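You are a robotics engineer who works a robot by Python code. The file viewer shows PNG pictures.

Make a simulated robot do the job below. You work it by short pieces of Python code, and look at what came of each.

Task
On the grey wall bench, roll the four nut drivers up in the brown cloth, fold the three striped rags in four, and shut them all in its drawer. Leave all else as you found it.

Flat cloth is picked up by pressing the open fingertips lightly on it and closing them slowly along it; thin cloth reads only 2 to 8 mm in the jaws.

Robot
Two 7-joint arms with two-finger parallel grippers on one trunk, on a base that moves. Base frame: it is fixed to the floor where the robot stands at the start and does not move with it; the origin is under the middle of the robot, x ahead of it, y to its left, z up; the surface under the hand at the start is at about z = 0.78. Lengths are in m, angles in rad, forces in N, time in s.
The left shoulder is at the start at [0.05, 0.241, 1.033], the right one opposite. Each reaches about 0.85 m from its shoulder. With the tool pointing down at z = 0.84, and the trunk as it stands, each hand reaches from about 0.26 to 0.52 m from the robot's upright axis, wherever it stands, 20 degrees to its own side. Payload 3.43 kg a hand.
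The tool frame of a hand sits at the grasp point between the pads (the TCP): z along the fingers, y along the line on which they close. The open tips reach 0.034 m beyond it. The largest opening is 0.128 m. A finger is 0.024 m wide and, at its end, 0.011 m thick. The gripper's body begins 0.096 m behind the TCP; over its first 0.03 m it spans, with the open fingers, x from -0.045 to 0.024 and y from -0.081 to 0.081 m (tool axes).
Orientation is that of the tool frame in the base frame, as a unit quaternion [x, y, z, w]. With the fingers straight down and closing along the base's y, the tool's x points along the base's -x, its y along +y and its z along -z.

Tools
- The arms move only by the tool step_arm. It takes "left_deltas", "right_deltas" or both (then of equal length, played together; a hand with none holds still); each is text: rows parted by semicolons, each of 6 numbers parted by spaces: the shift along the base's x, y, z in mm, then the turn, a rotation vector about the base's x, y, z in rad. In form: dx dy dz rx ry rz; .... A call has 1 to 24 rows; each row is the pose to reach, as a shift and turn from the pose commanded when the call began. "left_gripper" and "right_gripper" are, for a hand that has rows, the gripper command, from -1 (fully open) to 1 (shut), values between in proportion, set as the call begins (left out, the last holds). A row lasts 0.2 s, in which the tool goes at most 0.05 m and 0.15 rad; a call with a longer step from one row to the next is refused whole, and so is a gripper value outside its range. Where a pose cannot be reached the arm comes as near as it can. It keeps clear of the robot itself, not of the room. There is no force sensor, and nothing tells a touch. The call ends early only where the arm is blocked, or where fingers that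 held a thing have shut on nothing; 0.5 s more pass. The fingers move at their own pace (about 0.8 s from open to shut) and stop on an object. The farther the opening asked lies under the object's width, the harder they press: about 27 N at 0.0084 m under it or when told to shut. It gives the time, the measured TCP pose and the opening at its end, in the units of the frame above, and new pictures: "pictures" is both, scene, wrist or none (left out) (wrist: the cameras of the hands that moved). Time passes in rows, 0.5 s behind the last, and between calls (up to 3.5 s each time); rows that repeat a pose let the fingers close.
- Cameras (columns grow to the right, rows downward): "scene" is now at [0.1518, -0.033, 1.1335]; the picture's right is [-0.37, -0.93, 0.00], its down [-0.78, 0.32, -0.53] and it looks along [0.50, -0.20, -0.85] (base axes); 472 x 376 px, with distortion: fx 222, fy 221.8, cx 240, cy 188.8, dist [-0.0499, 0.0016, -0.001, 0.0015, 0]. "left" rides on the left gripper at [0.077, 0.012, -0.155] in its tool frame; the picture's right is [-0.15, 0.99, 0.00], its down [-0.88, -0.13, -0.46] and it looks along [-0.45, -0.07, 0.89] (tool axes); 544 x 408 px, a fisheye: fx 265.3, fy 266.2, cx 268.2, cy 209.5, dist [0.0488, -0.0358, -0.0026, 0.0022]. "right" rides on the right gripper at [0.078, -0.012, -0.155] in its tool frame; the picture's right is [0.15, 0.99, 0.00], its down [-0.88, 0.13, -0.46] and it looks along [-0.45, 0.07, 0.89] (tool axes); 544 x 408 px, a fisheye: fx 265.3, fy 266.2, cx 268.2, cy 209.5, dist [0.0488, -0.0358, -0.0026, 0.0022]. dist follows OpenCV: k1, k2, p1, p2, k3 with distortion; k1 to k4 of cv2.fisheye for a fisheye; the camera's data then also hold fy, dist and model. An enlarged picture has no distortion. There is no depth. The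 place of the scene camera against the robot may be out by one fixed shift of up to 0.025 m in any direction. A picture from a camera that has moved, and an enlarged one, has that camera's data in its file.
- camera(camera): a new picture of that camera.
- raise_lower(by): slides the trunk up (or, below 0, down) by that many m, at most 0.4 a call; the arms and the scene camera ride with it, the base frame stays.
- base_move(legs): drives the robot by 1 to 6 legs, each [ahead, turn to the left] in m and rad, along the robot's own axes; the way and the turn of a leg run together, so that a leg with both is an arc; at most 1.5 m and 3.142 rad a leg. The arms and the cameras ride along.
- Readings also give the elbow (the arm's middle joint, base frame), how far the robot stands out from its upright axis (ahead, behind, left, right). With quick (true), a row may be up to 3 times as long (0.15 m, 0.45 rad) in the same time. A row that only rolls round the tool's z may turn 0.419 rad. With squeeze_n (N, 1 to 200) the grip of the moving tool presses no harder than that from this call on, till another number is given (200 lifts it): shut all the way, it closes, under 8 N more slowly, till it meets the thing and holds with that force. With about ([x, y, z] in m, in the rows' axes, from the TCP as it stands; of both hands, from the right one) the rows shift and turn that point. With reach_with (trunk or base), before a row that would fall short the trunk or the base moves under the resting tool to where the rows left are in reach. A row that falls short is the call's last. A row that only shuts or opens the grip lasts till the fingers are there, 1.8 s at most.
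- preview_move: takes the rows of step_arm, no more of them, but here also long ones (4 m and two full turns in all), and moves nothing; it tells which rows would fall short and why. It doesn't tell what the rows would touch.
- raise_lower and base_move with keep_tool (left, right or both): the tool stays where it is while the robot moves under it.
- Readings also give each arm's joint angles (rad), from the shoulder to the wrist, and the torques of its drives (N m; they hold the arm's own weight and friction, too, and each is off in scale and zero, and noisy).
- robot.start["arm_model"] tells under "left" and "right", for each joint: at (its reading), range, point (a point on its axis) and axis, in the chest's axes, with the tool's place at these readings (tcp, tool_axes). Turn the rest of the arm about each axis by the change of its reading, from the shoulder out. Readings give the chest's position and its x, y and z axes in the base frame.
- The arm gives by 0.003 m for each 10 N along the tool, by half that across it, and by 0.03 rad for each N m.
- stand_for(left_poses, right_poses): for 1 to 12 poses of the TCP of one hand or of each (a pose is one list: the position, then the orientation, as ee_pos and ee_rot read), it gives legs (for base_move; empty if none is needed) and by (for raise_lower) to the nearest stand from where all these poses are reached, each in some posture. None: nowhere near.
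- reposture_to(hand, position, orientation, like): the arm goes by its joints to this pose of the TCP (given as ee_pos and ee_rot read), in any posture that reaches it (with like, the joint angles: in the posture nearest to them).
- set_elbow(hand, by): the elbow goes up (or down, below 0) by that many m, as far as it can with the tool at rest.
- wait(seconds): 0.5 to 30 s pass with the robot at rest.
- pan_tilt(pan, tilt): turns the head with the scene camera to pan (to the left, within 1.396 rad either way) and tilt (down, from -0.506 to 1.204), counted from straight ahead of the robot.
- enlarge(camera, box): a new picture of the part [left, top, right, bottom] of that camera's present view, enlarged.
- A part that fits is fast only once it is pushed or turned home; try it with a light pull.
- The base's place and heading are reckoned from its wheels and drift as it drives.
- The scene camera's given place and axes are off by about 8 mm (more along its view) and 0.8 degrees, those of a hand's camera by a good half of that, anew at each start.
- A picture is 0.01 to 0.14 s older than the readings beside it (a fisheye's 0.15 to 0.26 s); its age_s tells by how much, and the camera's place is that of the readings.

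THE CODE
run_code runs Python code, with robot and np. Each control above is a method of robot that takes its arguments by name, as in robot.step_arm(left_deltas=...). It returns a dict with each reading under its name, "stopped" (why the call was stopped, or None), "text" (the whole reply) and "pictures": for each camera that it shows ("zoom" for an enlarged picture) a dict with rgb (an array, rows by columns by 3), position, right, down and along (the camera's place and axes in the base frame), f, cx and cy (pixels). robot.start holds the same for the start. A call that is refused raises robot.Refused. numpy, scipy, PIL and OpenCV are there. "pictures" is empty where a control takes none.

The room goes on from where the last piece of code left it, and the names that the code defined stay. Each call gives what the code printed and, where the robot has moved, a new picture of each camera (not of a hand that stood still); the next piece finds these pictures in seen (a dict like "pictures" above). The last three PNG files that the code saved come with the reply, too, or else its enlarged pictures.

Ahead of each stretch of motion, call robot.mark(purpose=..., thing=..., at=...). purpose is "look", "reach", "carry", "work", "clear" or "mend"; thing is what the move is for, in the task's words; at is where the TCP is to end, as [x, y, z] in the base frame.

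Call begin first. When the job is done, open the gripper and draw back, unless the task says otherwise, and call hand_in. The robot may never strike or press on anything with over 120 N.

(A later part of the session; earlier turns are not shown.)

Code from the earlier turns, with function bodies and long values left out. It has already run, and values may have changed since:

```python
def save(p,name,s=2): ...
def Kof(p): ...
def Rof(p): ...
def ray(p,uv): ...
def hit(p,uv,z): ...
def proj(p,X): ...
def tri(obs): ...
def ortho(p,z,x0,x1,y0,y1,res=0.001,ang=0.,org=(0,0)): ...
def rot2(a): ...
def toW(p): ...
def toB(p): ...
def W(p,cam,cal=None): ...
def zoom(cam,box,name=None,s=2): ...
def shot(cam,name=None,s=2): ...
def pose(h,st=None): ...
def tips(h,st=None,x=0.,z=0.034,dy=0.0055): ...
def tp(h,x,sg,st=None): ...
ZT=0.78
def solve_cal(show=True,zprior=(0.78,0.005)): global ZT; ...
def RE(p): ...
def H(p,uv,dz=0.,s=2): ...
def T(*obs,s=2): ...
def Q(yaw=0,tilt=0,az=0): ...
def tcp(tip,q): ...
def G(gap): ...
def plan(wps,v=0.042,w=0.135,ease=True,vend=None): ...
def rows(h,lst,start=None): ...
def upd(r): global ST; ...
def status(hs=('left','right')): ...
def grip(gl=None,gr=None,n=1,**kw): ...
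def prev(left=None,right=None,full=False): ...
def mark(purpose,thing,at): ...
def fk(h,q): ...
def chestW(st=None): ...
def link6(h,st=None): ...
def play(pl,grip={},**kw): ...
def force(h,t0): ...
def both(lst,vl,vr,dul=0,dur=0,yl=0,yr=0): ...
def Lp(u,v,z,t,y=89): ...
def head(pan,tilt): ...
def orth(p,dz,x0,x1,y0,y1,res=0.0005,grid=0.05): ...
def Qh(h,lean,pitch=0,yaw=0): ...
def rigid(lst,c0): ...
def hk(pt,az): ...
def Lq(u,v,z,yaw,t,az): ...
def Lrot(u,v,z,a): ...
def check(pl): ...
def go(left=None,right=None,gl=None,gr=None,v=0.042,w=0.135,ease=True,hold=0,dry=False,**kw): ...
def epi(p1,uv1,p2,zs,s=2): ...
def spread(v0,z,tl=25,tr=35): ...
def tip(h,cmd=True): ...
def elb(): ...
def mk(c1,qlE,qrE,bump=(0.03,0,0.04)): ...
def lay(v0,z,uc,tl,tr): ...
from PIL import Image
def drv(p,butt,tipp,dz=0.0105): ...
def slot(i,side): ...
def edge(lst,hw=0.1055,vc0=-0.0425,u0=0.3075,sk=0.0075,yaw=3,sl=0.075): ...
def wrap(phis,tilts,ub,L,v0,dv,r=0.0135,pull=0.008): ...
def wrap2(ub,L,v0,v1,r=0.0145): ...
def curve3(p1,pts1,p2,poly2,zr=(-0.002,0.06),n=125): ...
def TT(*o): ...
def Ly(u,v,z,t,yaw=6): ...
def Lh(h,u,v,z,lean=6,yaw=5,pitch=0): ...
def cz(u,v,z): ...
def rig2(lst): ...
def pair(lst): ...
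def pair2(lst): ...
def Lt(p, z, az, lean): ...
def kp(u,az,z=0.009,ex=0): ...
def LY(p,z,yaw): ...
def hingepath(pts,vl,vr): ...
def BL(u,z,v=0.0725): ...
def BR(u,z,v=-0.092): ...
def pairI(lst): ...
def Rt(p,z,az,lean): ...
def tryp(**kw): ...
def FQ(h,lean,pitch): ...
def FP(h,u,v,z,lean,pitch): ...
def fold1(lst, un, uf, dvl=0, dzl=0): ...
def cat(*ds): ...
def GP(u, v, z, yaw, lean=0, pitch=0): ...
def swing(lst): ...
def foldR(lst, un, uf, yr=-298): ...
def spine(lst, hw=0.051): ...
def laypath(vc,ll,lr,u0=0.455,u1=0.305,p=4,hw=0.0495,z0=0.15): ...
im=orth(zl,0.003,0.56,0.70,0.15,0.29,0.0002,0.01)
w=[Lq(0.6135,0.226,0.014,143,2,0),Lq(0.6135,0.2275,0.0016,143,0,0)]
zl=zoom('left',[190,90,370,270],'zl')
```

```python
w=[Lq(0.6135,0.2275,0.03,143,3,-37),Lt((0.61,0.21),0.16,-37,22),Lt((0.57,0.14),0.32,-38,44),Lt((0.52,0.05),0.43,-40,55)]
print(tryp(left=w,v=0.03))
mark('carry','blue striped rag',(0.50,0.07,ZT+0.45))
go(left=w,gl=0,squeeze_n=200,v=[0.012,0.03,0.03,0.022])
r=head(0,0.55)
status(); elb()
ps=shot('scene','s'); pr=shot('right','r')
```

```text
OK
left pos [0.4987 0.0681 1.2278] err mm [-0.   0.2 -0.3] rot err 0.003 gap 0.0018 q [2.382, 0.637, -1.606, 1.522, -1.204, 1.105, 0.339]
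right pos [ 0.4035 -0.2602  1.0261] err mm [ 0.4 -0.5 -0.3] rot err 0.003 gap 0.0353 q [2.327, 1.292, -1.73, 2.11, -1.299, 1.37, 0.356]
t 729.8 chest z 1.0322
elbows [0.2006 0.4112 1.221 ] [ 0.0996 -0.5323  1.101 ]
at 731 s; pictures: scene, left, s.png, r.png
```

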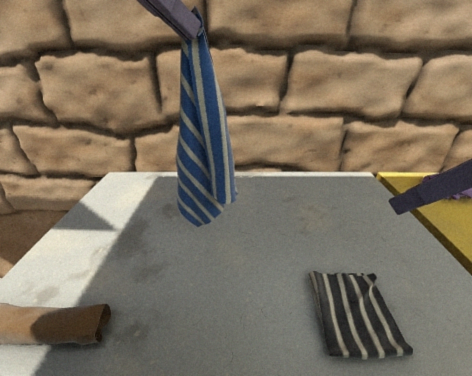

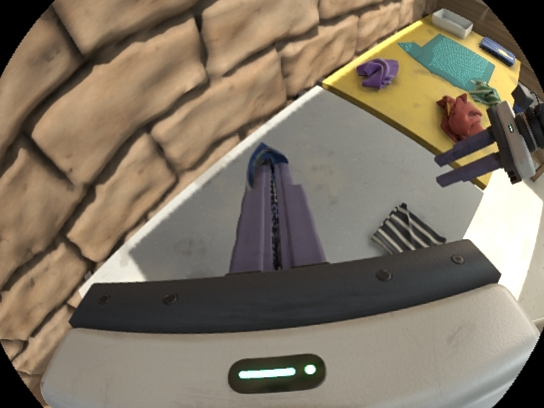

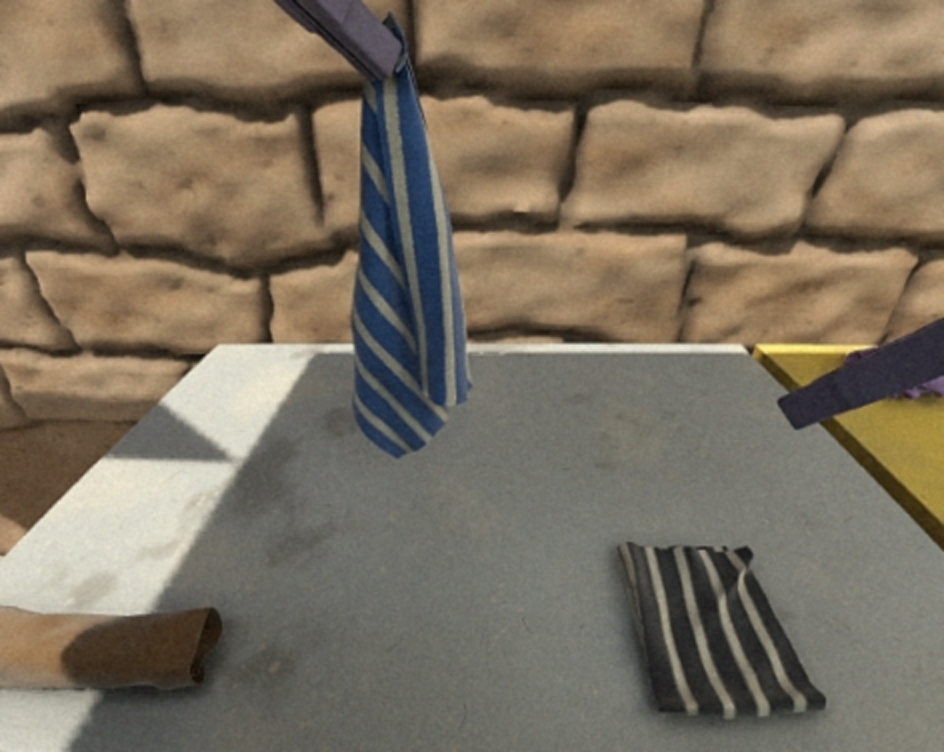

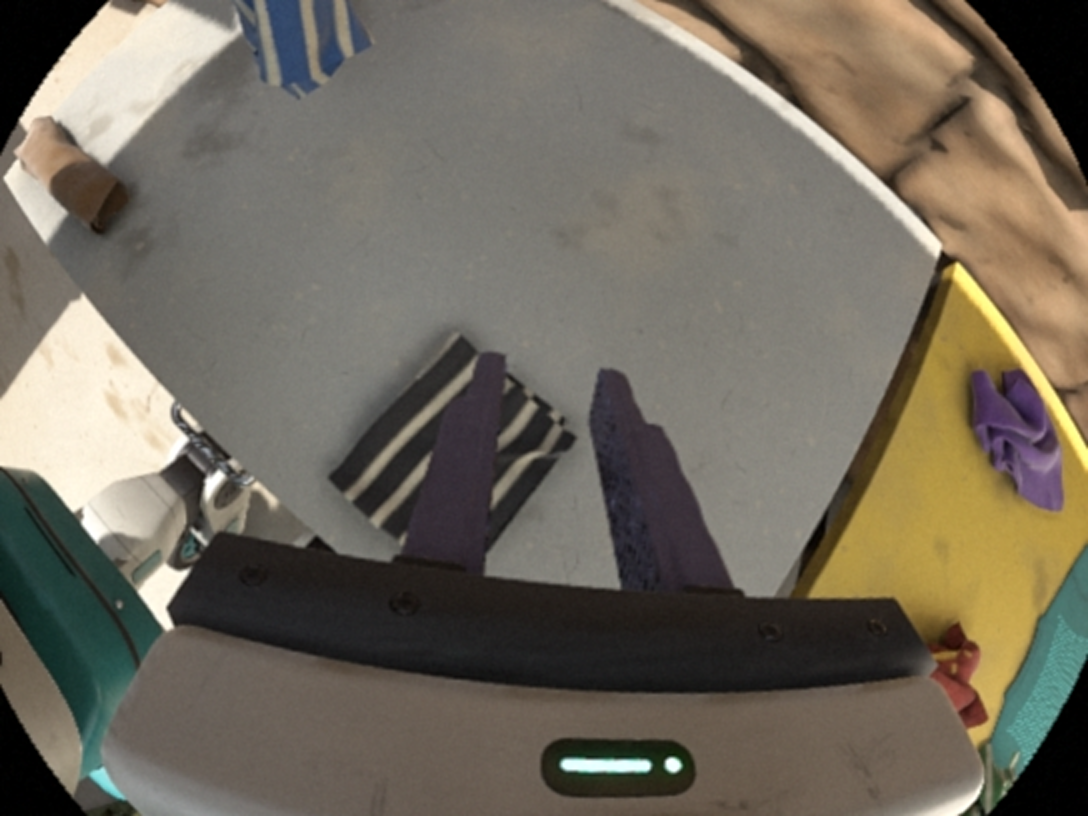

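```python
w=[Rt((0.47,-0.10),0.165,62,72)]
print(tryp(right=w))
mark('reach','blue striped rag',(0.455,-0.13,ZT+0.175))
go(right=w,v=0.035)
status(); elb()
z1=zoom('scene',[150,0,270,120],'z1'); z2=zoom('scene',[160,140,270,240],'z2'); zr=zoom('right',[160,0,400,240],'zr')
```

```text
OK
left pos [0.4986 0.0682 1.2277] err mm [-0.1  0.3 -0.4] rot err 0.003 gap 0.0018 q [2.382, 0.637, -1.606, 1.522, -1.204, 1.107, 0.339]
right pos [ 0.4554 -0.1287  0.954 ] err mm [ 0.6 -0.2 -0.1] rot err 0.006 gap 0.0353 q [1.695, 1.278, -1.73, 2.087, -0.766, 0.377, -0.841]
t 736.1 chest z 1.0319
elbows [0.2006 0.4112 1.221 ] [ 0.1292 -0.5307  1.042 ]
at 736 s; pictures: scene, right, z1.png, z2.png, zr.png
```

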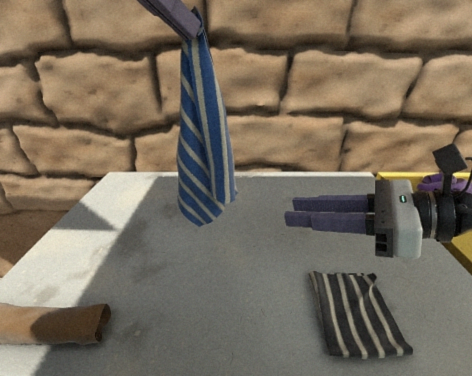

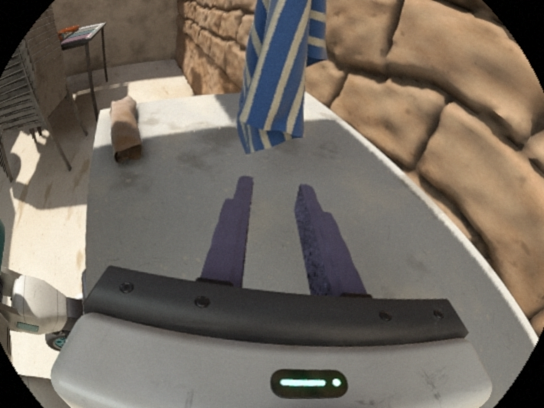

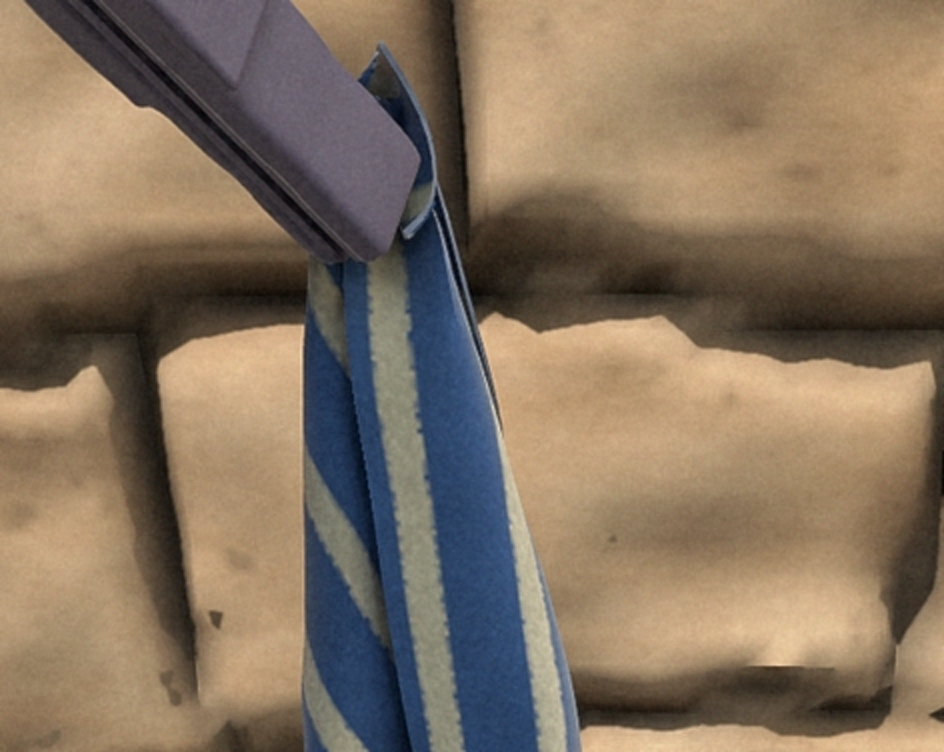

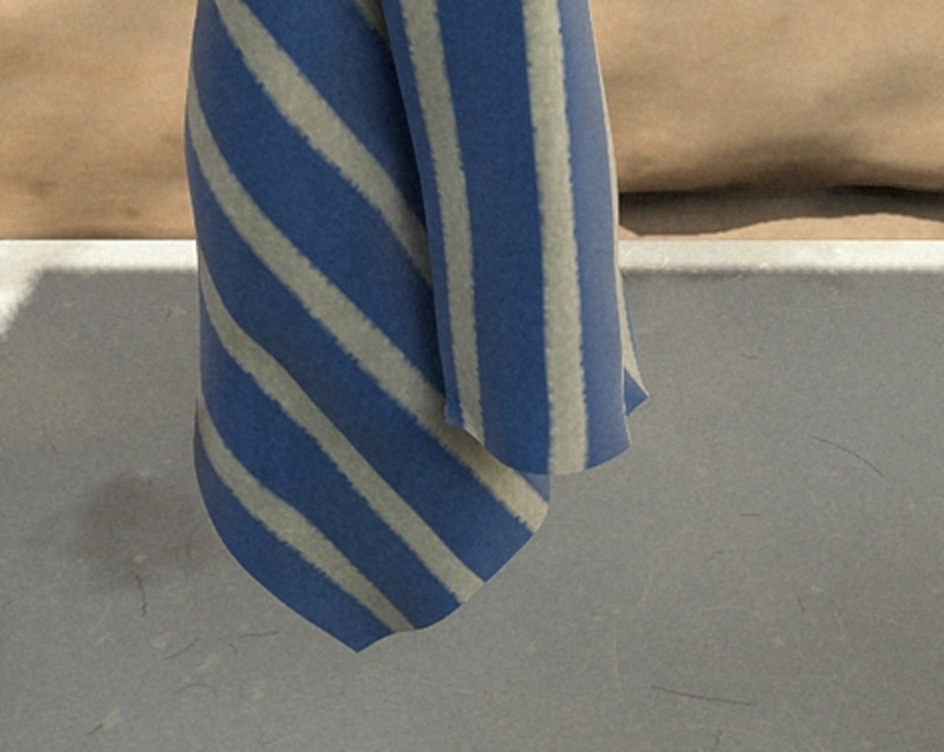

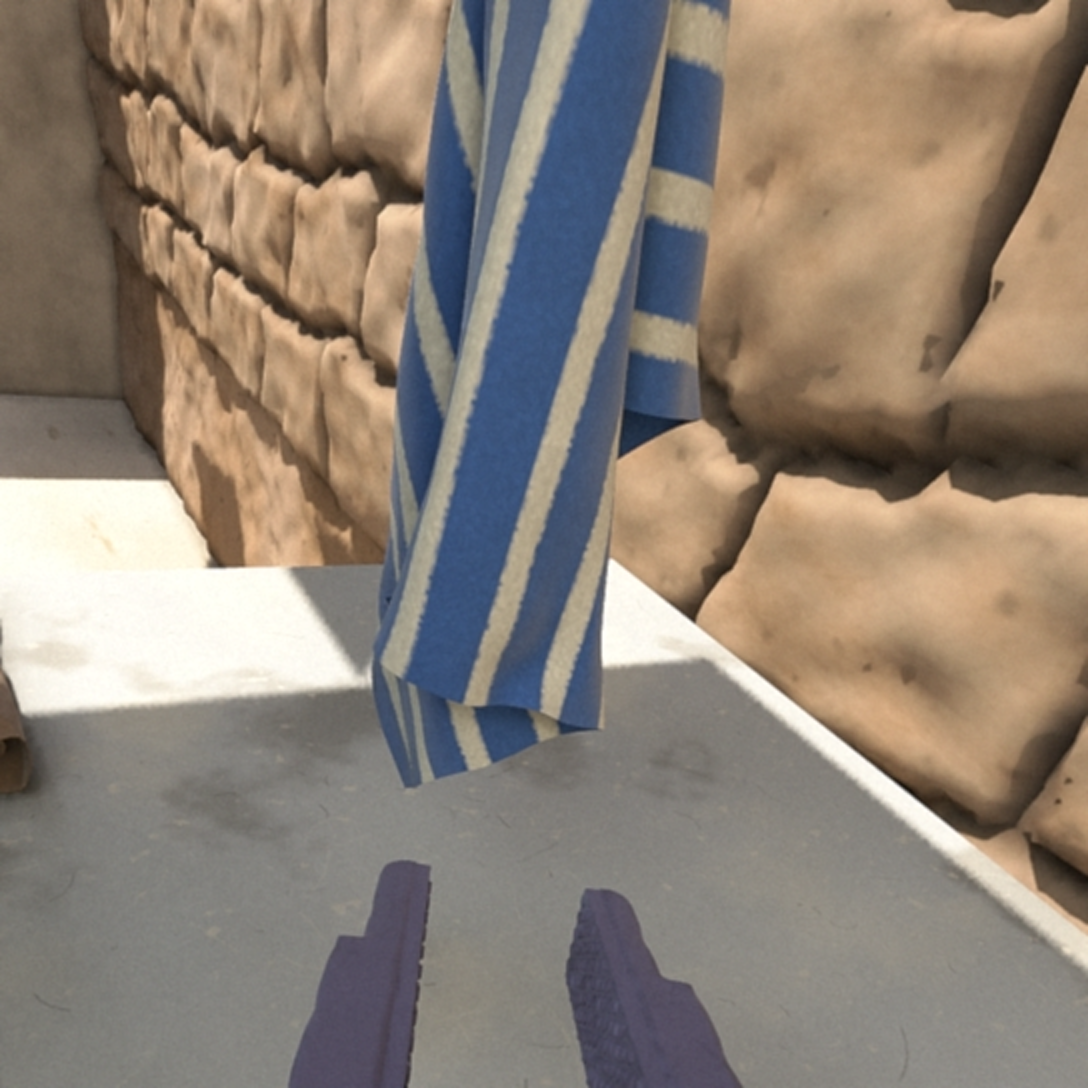

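```python
for nm,a,b in (('corner',(447,421),(381,660)),('s1',(473,437),(393,672)),('s2',(568,473),(477,706)),('s3',(631,440),(552,712)),('pleat',(647,398),(603,728)),('bottom',(358,652),(408,787)),('s4',(535,528),(478,768)),('s5',(470,592),(428,780))):
    print(nm,TT((z2,a),(zr,b)))
print(zr['position'])
```

```text
corner (array([0.4986, 0.0385, 0.1687]), array([8.6, 8.6]))
s1 (array([0.5002, 0.033 , 0.165 ]), array([6.7, 6.7]))
s2 (array([0.5194, 0.0127, 0.1519]), array([3.1, 3.1]))
s3 (array([ 0.5381, -0.0032,  0.1535]), array([6.4, 6.4]))
pleat (array([ 0.5592, -0.0077,  0.1501]), array([3.8, 3.8]))
bottom (array([0.5283, 0.0763, 0.0785]), array([0.3, 0.3]))
s4 (array([0.5314, 0.0232, 0.1213]), array([0.5, 0.5]))
s5 (array([0.5201, 0.0409, 0.1069]), array([0.3, 0.3]))
[ 0.3813 -0.2302  1.0805]
at 736 s; pictures: none, as the robot has not moved
```

```python
for z in (0.14,0.15,0.16,0.17,0.18): print(z,H(z2,(447,421),z),H(zr,(381,660),z))
z2=zoom('scene',[195,165,255,215],'z2'); zr=zoom('right',[220,90,330,170],'zr'); z3=zoom('scene',[160,50,270,160],'z3')
```

```text
0.14 [[0.5562 0.0489 0.9186]] [[0.5114 0.0776 0.9186]]
0.15 [[0.5414 0.0465 0.9286]] [[0.5033 0.0586 0.9286]]
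0.16 [[0.5265 0.0441 0.9386]] [[0.4953 0.0396 0.9386]]
0.17 [[0.5117 0.0418 0.9486]] [[0.4873 0.0206 0.9486]]
0.18 [[0.4968 0.0394 0.9586]] [[0.4792 0.0016 0.9586]]
at 736 s; pictures: z2.png, zr.png, z3.png
```

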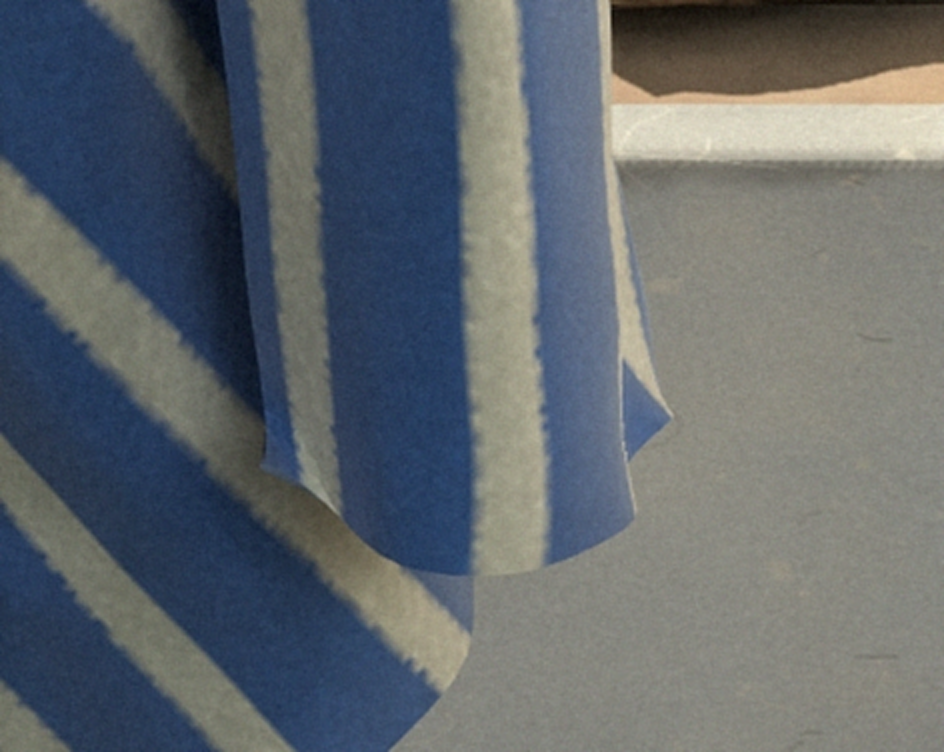

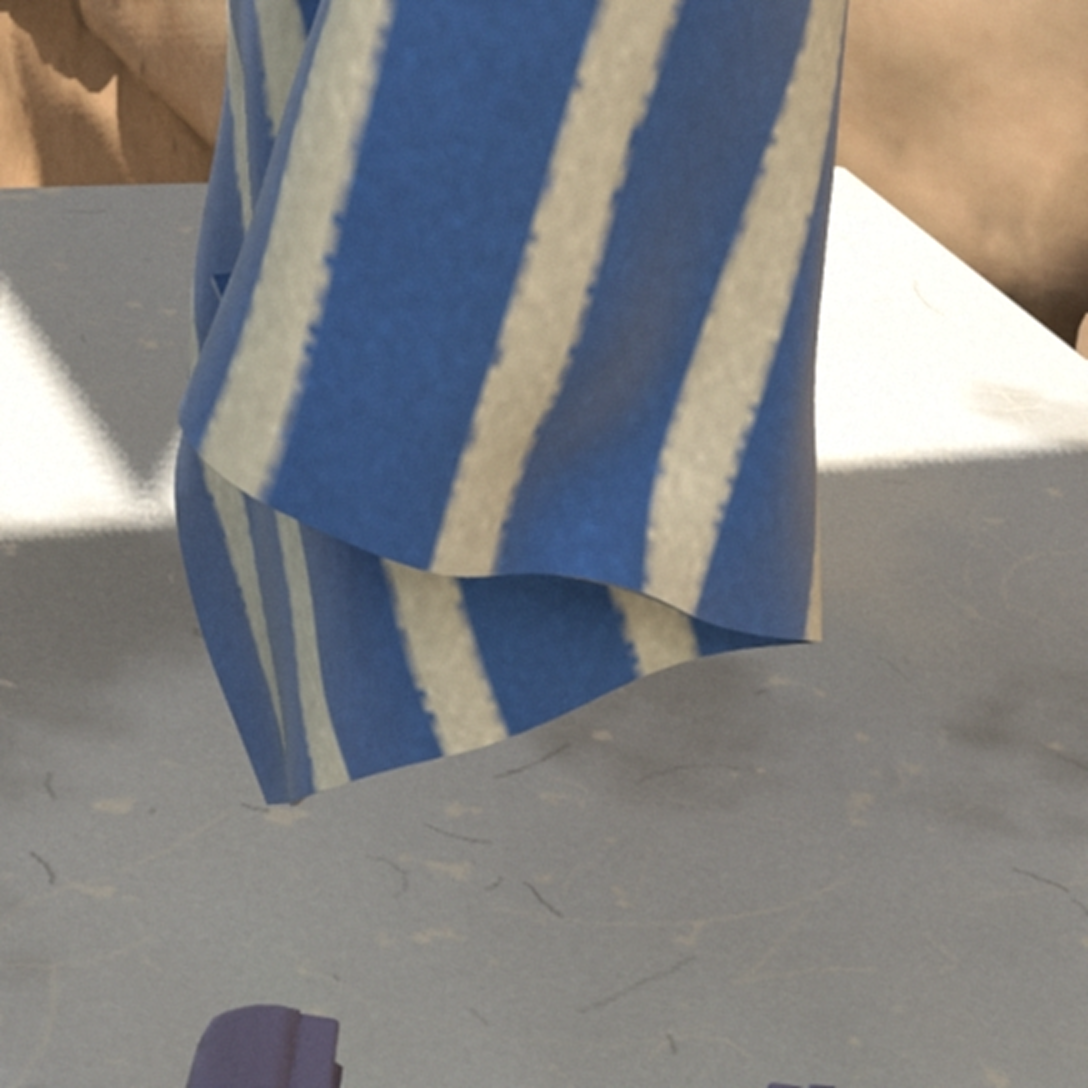

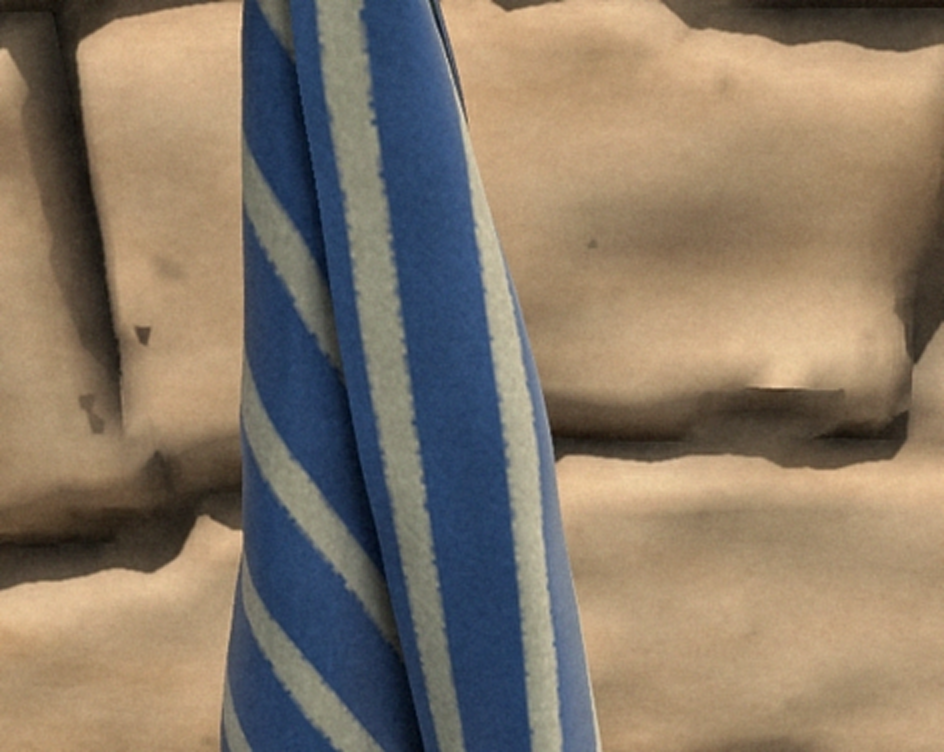

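```python
for nm,a,b in (('corner',(263,467),(213,275)),('s2a',(472,575),(202,455)),('s2b',(547,565),(265,500)),('s3a',(635,515),(432,570)),('s4',(672,418),(697,615)),('s4a',(655,432),(642,592))):
    print(nm,TT((z2,a),(zr,b)))
```

```text
corner (array([0.4951, 0.0395, 0.1815]), array([0.3, 0.3]))
s2a (array([0.4848, 0.0143, 0.1726]), array([0., 0.]))
s2b (array([0.4891, 0.0057, 0.171 ]), array([0.1, 0.1]))
s3a (array([ 0.5061, -0.0045,  0.1664]), array([0.1, 0.1]))
s4 (array([ 0.5407, -0.0087,  0.1588]), array([0.6, 0.6]))
s4a (array([ 0.5336, -0.0065,  0.1614]), array([0.7, 0.7]))
at 736 s; pictures: none, as the robot has not moved
```

```python
def rot2(p,a):
    a=np.radians(a);return np.array([p[0]*np.cos(a)-p[1]*np.sin(a),p[0]*np.sin(a)+p[1]*np.cos(a)])
off=np.array([0.490,0.030])-np.array([0.52,0.05])
for (pu,pv) in ((0.58,0.0),(0.58,0.06),(0.60,0.12)):
  for azl,azr in ((10,0),(25,10),(40,20)):
    c=np.array([pu,pv])+rot2(off,azl+40)
    a=tryp(left=[Lt((0.55,0.06),0.42,-15,55),Lt((pu,pv),0.40,azl,55)])
    b=tryp(right=[Rt((0.47,-0.08),0.165,30,72),Rt(tuple(c),0.16,azr,70)])
    print(pu,pv,azl,azr,np.round(c,3),a[:100],'|',b[:100])
```

```text
0.58 0.0 10 0 [ 0.576 -0.036] OK | OK
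0.58 0.0 25 10 [ 0.585 -0.036] OK | OK
0.58 0.0 40 20 [ 0.594 -0.033] left hand would fall short: row 11, 12 (row 11: the arm would meet the robot's body; short by 0.019  | OK
0.58 0.06 10 0 [0.576 0.024] OK | OK
0.58 0.06 25 10 [0.585 0.024] OK | OK
0.58 0.06 40 20 [0.594 0.027] left hand would fall short: row 12 (row 12: the arm would meet the robot's body; short by 0.003 m an | OK
0.6 0.12 10 0 [0.596 0.084] OK | OK
0.6 0.12 25 10 [0.605 0.084] OK | OK
0.6 0.12 40 20 [0.614 0.087] OK | OK
at 736 s; pictures: scene
```

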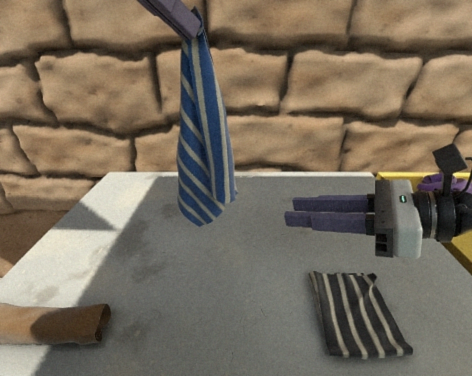

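```python
for (pu,pv) in ((0.58,0.12),(0.58,0.17)):
  for azl,azr,tl in ((45,10,55),(55,10,50),(65,15,45)):
    c=np.array([pu,pv])+rot2(off,azl+40)
    a=tryp(left=[Lt((0.55,0.10),0.42,0,55),Lt((pu,pv),0.39,azl,tl)],v=0.05)
    b=tryp(right=[Rt((0.47,-0.04),0.165,30,72),Rt(tuple(c),0.15,azr,70)],v=0.05)
    print(pu,pv,azl,azr,np.round(c,3),a[:110],'|',b[:110])
```

```text
0.58 0.12 45 10 [0.597 0.088] OK | OK
0.58 0.12 55 10 [0.603 0.092] left hand would fall short: row 14 (row 14: the arm would meet the robot's body; short by 0.007 m and 0.105 ra | OK
0.58 0.12 65 15 [0.607 0.096] left hand would fall short: row 13, 14, 15 (row 13: the arm would meet the robot's body; short by 0.005 m and  | OK
0.58 0.17 45 10 [0.597 0.138] OK | OK
0.58 0.17 55 10 [0.603 0.142] OK | OK
0.58 0.17 65 15 [0.607 0.146] left hand would fall short: row 14, 15 (row 14: the arm would meet the robot's body; short by 0.006 m and 0.08 | OK
at 736 s; pictures: scene
```

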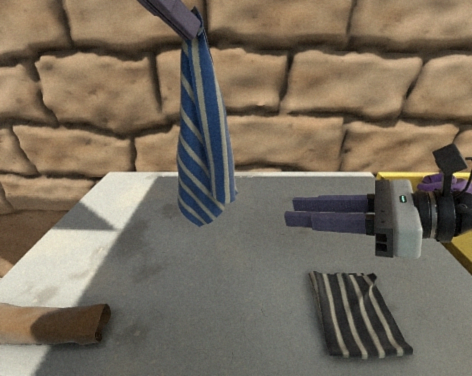

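```python
d=dict(left=[Lt((0.555,0.11),0.42,5,55),Lt((0.58,0.15),0.40,48,55)],right=[Rt((0.48,-0.03),0.17,35,72),Rt((0.525,0.10),0.165,10,72)])
print(tryp(**d,v=0.03,w=0.1))
mark('reach','blue striped rag',(0.493,0.094,ZT+0.175))
go(**d,v=0.03,w=0.1)
robot.wait(seconds=2)
status(); elb()
ps=shot('scene','s'); pr=shot('right','r')
```

```text
OK
left pos [0.5615 0.1296 1.1977] err mm [ 0.1  0.3 -0.4] rot err 0.007 gap 0.0018 q [2.438, -0.101, -2.093, 0.874, -1.541, 1.754, 1.473]
right pos [0.4929 0.0935 0.9537] err mm [-0.3 -0.9 -0.4] rot err 0.003 gap 0.0353 q [1.89, 0.023, -1.845, 1.906, 0.545, -1.511, -1.225]
t 741.6 chest z 1.0322
elbows [0.2265 0.1943 1.26  ] [ 0.3176 -0.2273  1.124 ]
at 744 s; pictures: scene, right, left, s.png, r.png
```

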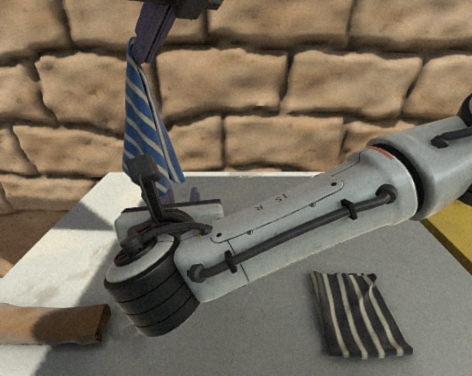

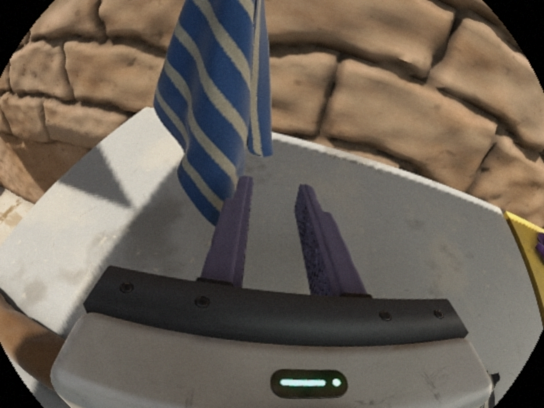

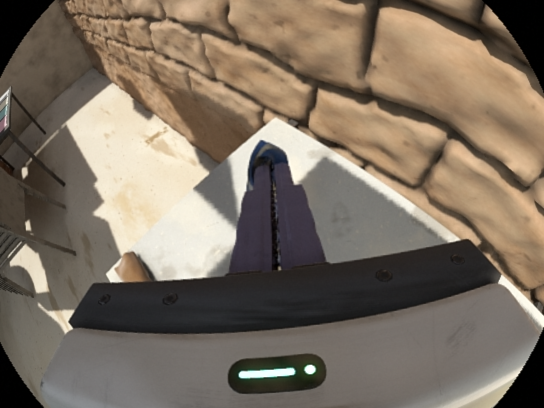

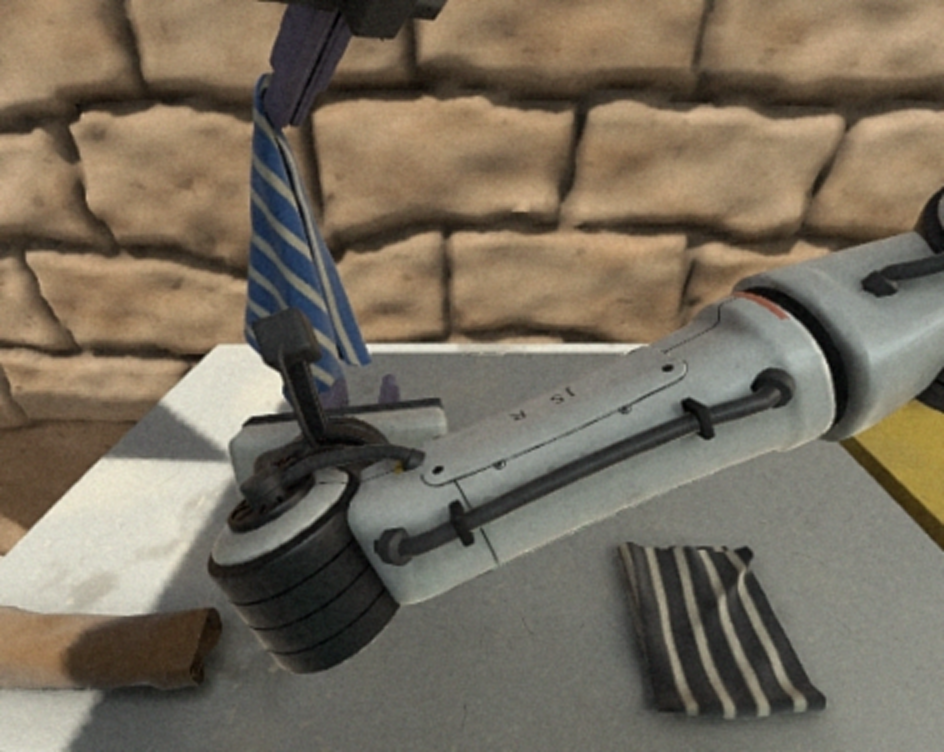

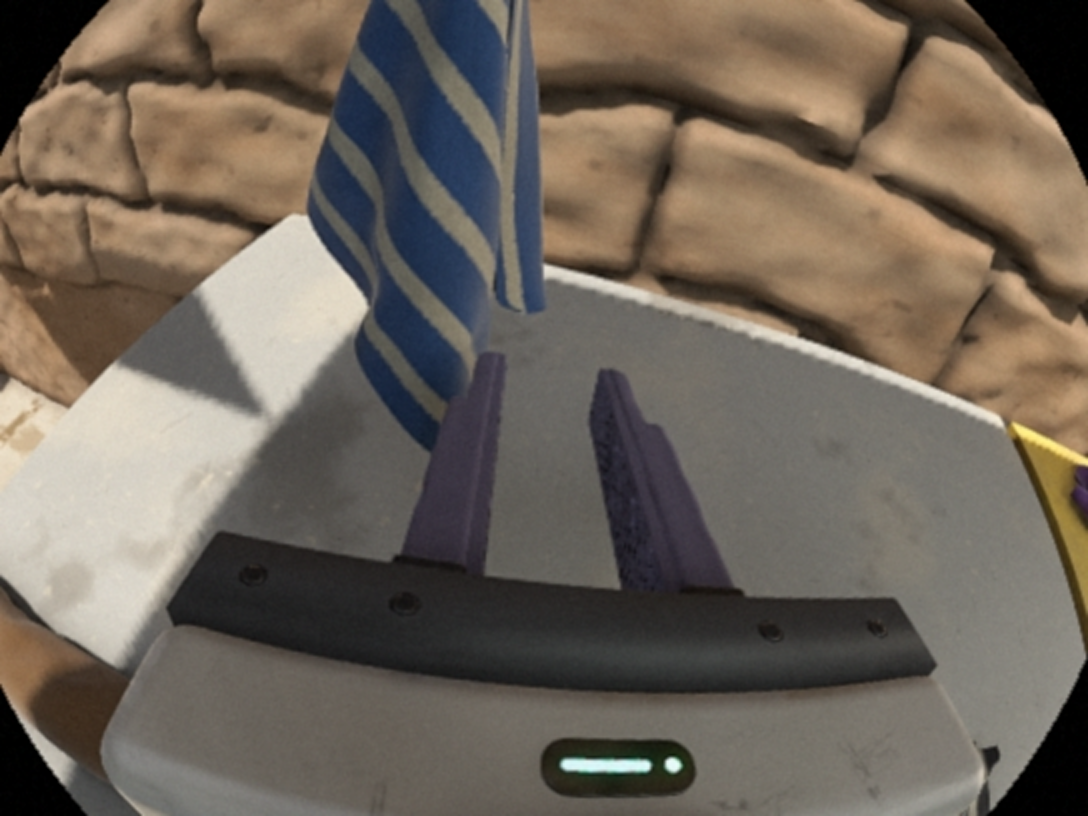

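```python
z2=zoom('scene',[140,150,205,205],'z2'); zr=zoom('right',[215,100,305,190],'zr')
```

```text
at 744 s; pictures: z2.png, zr.png
```

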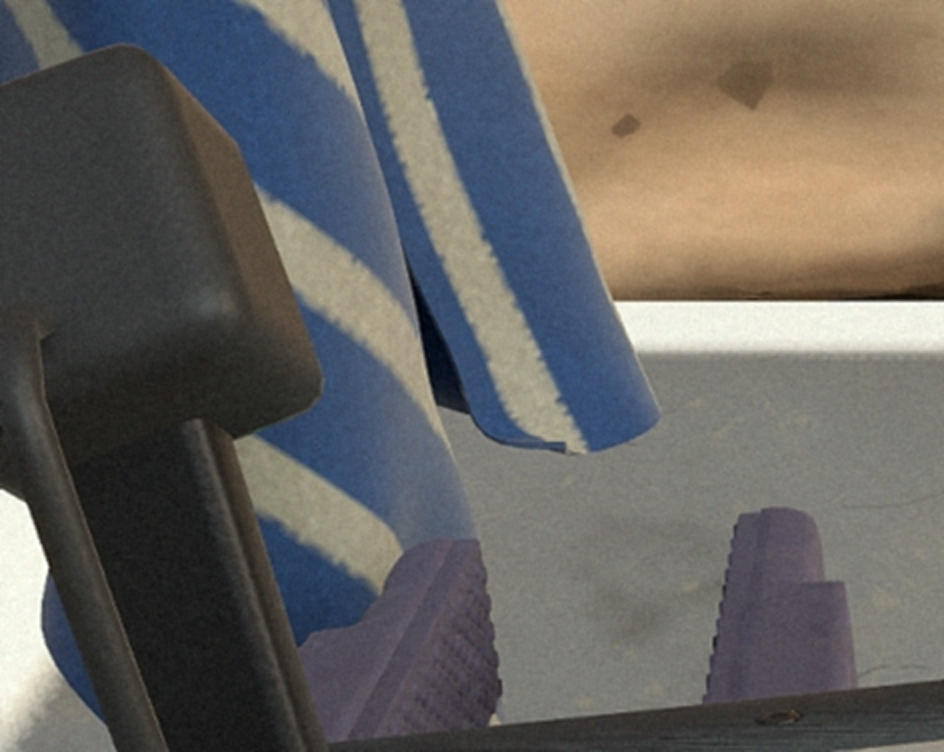

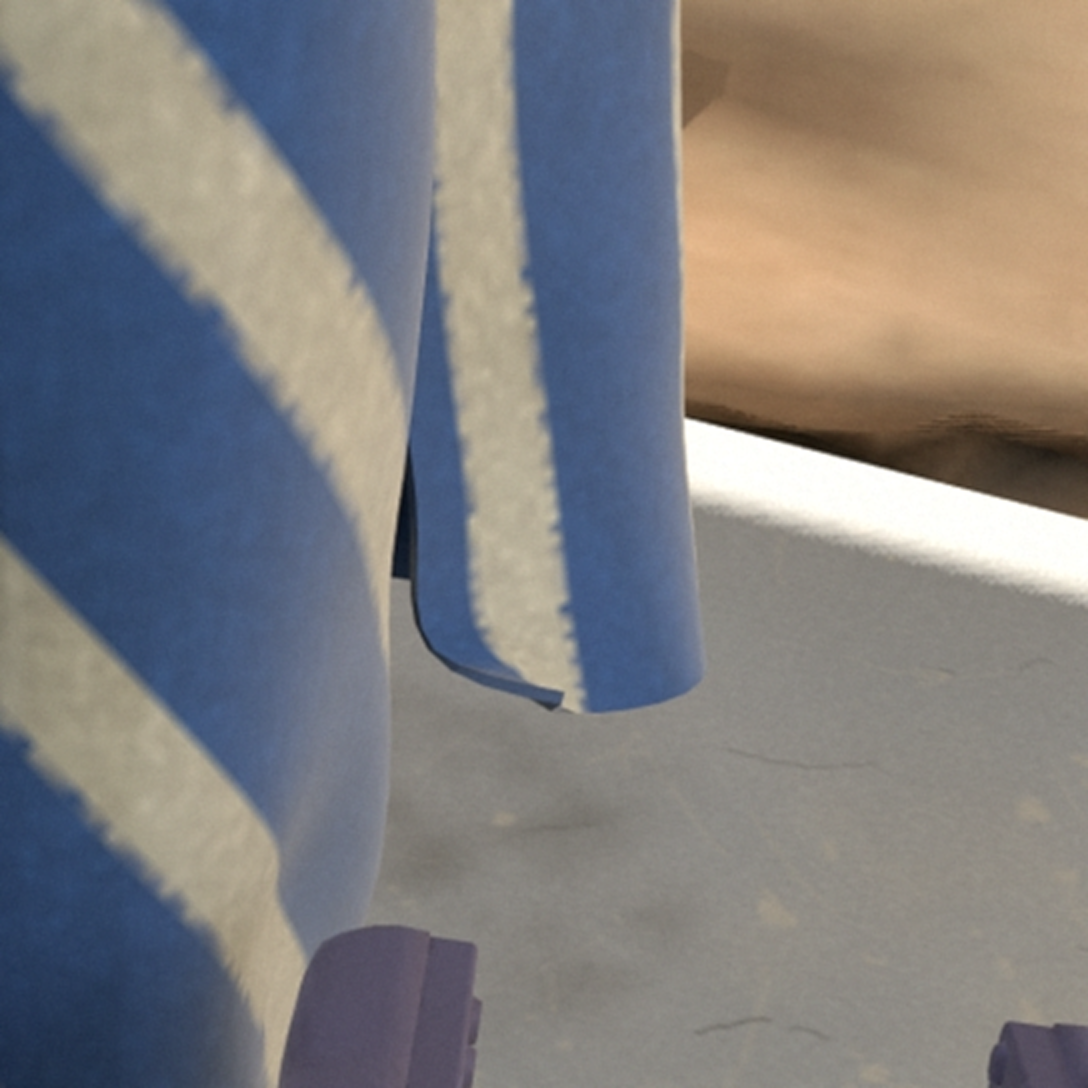

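```python
print(TT((z2,(566,444)),(zr,(562,695))))
print(TT((z2,(661,415)),(zr,(706,675))))
for z in (0.145,0.1515,0.158): print(z,H(z2,(566,444),z),H(zr,(562,695),z))
print('hem',[np.round(H(zr,(415,600),z),4) for z in (0.155,0.16,0.165)])
print('body',[np.round(H(zr,(388,700),z),4) for z in (0.15,0.16,0.17)])
for p in ((0.4951,0.0395),(0.4848,0.0143),(0.5061,-0.0045),(0.52,0.043),(0.505,0.075)): print(np.round(np.array([0.58,0.15])+rot2(np.array(p)-np.array([0.52,0.05]),88),4))
```

```text
(array([0.5948, 0.1252, 0.1516]), array([0.1, 0.1]))
(array([0.6147, 0.1145, 0.1451]), array([0.4, 0.4]))
0.145 [[0.6059 0.1288 0.9236]] [[0.6049 0.1267 0.9236]]
0.1515 [[0.5948 0.1252 0.9301]] [[0.5951 0.1252 0.9301]]
0.158 [[0.5837 0.1216 0.9366]] [[0.5854 0.1237 0.9366]]
hem [array([[0.5988, 0.1403, 0.9336]]), array([[0.591 , 0.1386, 0.9386]]), array([[0.5832, 0.1369, 0.9436]])]
body [array([[0.5899, 0.1398, 0.9286]]), array([[0.5753, 0.1366, 0.9386]]), array([[0.5608, 0.1333, 0.9486]])]
[0.5896 0.1247]
[0.6144 0.1136]
[0.634  0.1342]
[0.587  0.1498]
[0.5545 0.1359]
at 744 s; pictures: none, as the robot has not moved
```

```python
def dl(d,l,az):
    a=np.radians(az);return (d*np.cos(a)-l*np.sin(a),d*np.sin(a)+l*np.cos(a))
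def todl(p,az):
    a=np.radians(az);return np.round([p[0]*np.cos(a)+p[1]*np.sin(a),-p[0]*np.sin(a)+p[1]*np.cos(a)]+list(p[2:]),4)
p=dl(0.487,-0.341,45);print(p)
w=[Rt(p,0.170,45,76)]
print(tryp(right=w,v=0.02,w=0.1))
go(right=w,gr=0.046,v=0.02,w=0.1)
status(); elb()
z2=zoom('scene',[140,150,215,210],'z2'); zr=zoom('right',[210,90,340,220],'zr')
```

```text
(np.float64(0.5854844148224614), np.float64(0.10323759005323588))
OK
left pos [0.5615 0.13   1.1979] err mm [ 0.1  0.7 -0.2] rot err 0.007 gap 0.0018 q [2.44, -0.099, -2.093, 0.878, -1.541, 1.752, 1.473]
right pos [0.5627 0.0797 0.956 ] err mm [ 0.5 -0.3 -0.8] rot err 0.006 gap 0.0461 q [1.817, 0.44, -1.932, 1.799, 0.134, -0.492, -1.396]
t 745.8 chest z 1.0322
elbows [0.2261 0.1952 1.26  ] [ 0.3024 -0.354   1.096 ]
at 746 s; pictures: scene, right, z2.png, zr.png
```

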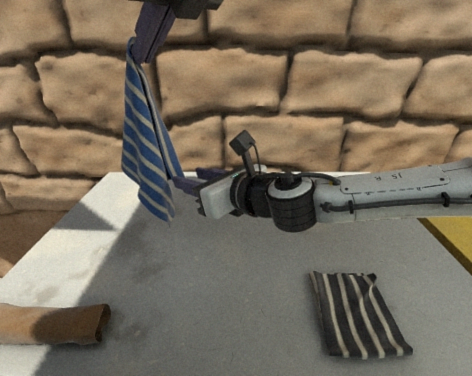

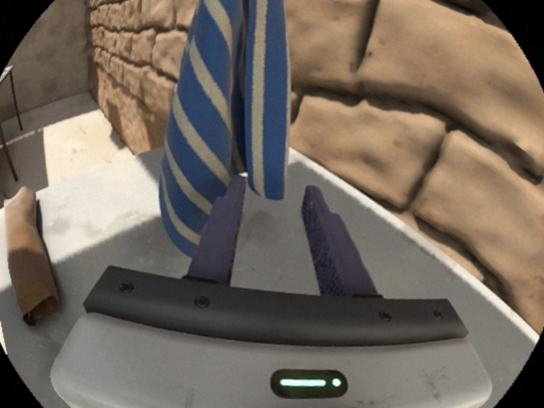

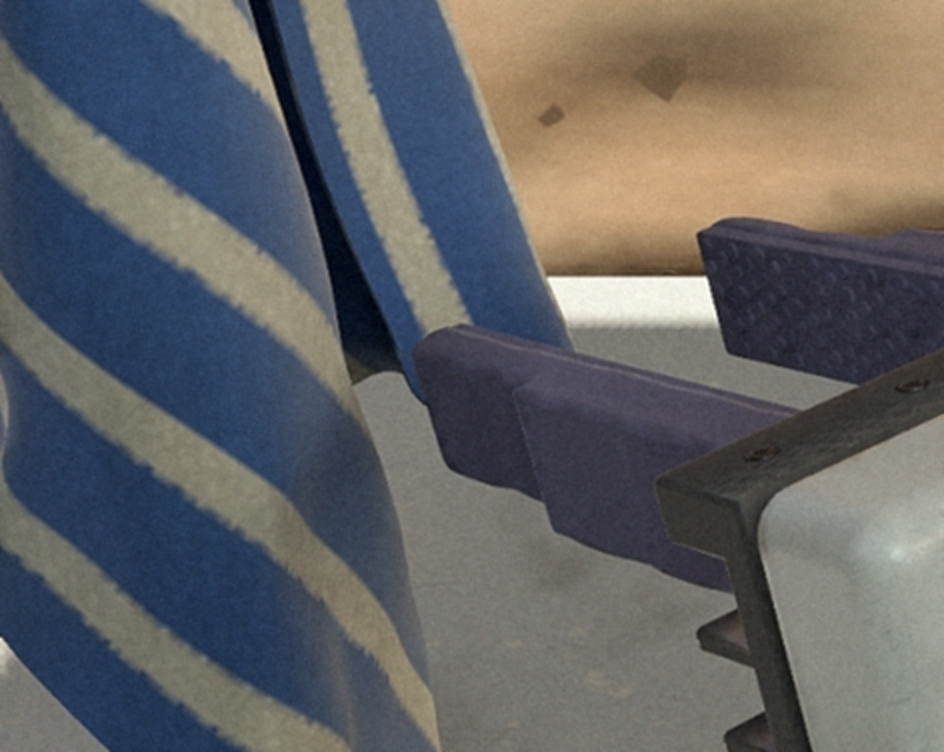

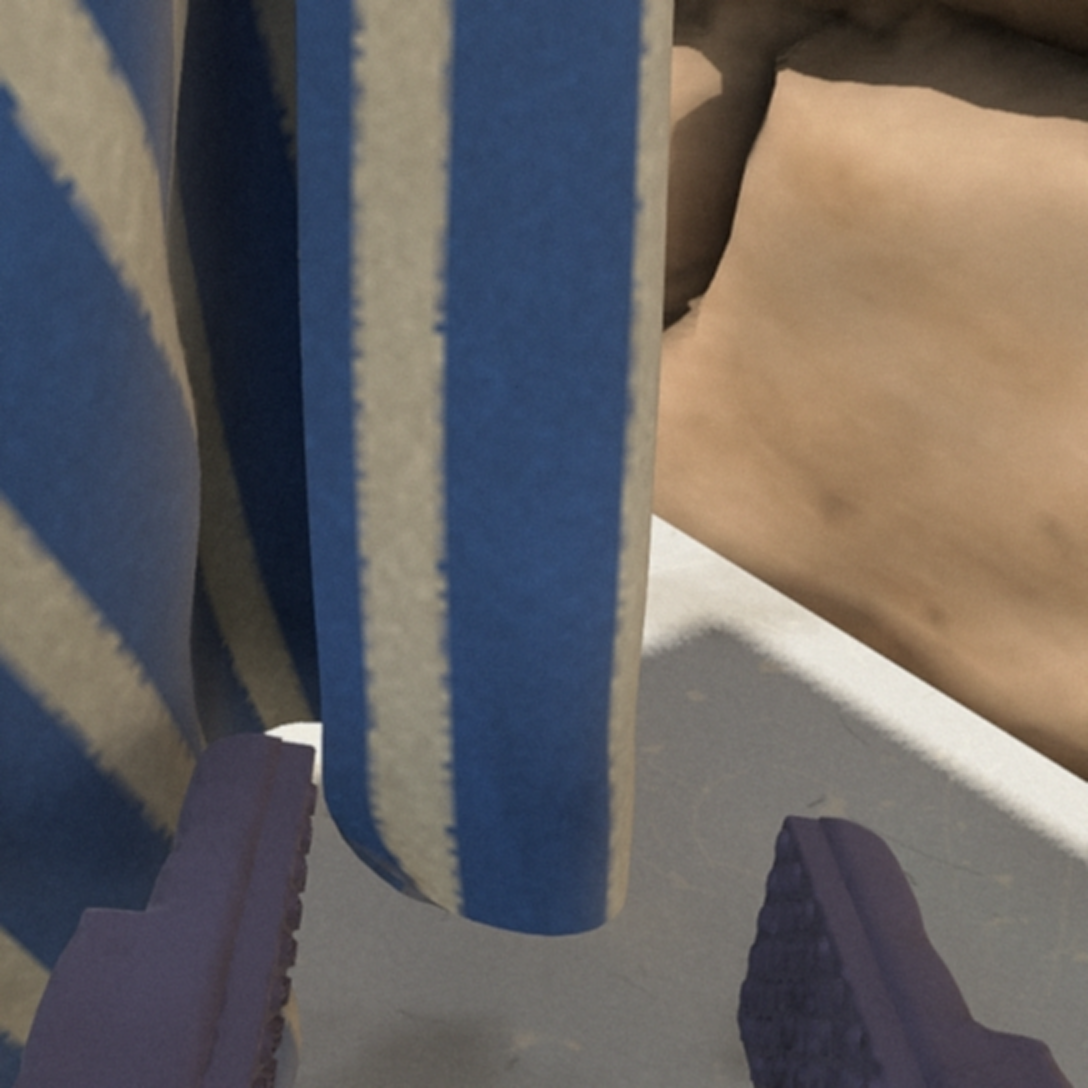

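```python
def atd(p,uv,d,az):
    a=H(p,uv,0.0)[0];o=np.array(p['position']);a=a.copy()
    n=np.array([np.cos(np.radians(az)),np.sin(np.radians(az)),0])
    t=(d-o@n)/((a-o)@n);q=o+t*(a-o);q[2]-=ZT
    return todl(q,az)
for nm,uv in (('tip',(420,895)),('hem',(324,790)),('hem hi',(315,620)),('s2',(630,880)),('bot',(540,936)),('body',(195,700))):
    print(nm,atd(zr,uv,0.512,45),atd(zr,uv,0.522,45))
print(todl(TT((z2,(412,385)),(zr,(324,790)))[0],45),TT((z2,(412,385)),(zr,(324,790)))[1])
print(todl(TT((z2,(385,320)),(zr,(315,620)))[0],45),TT((z2,(385,320)),(zr,(315,620)))[1])
print('fingers',atd(zr,(316,748),0.489,45),atd(zr,(785,818),0.489,45))
```

```text
tip [ 0.512  -0.3325  0.1484] [ 0.522  -0.333   0.1406]
hem [ 0.512  -0.3199  0.1613] [ 0.522  -0.3197  0.1543]
hem hi [ 0.512  -0.3168  0.1828] [ 0.522  -0.3164  0.1769]
s2 [ 0.512  -0.3562  0.1547] [ 0.522  -0.358   0.1473]
bot [ 0.512  -0.3473  0.1447] [ 0.522  -0.3486  0.1368]
body [ 0.512  -0.3048  0.1708] [ 0.522  -0.3038  0.1642]
[ 0.5154 -0.3198  0.1588] [0.1 0.1]
[ 0.5163 -0.3167  0.1763] [3.4 3.4]
fingers [ 0.489  -0.319   0.1823] [ 0.489  -0.3659  0.1818]
at 746 s; pictures: none, as the robot has not moved
```

```python
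w=[Rt(dl(0.505,-0.339,45),0.167,45,76),Rt(dl(0.532,-0.339,45),0.164,45,76)]
go(right=w,v=0.009)
status(['right'])
z2=zoom('scene',[140,150,215,210],'z2'); zr=zoom('right',[200,110,350,260],'zr')
```

```text
right pos [0.5927 0.1126 0.9503] err mm [ 0.2 -0.5 -0.5] rot err 0.006 gap 0.0461 q [1.784, 0.309, -1.927, 1.609, 0.15, -0.438, -1.395]
t 747.5 chest z 1.0322
at 748 s; pictures: scene, right, z2.png, zr.png
```

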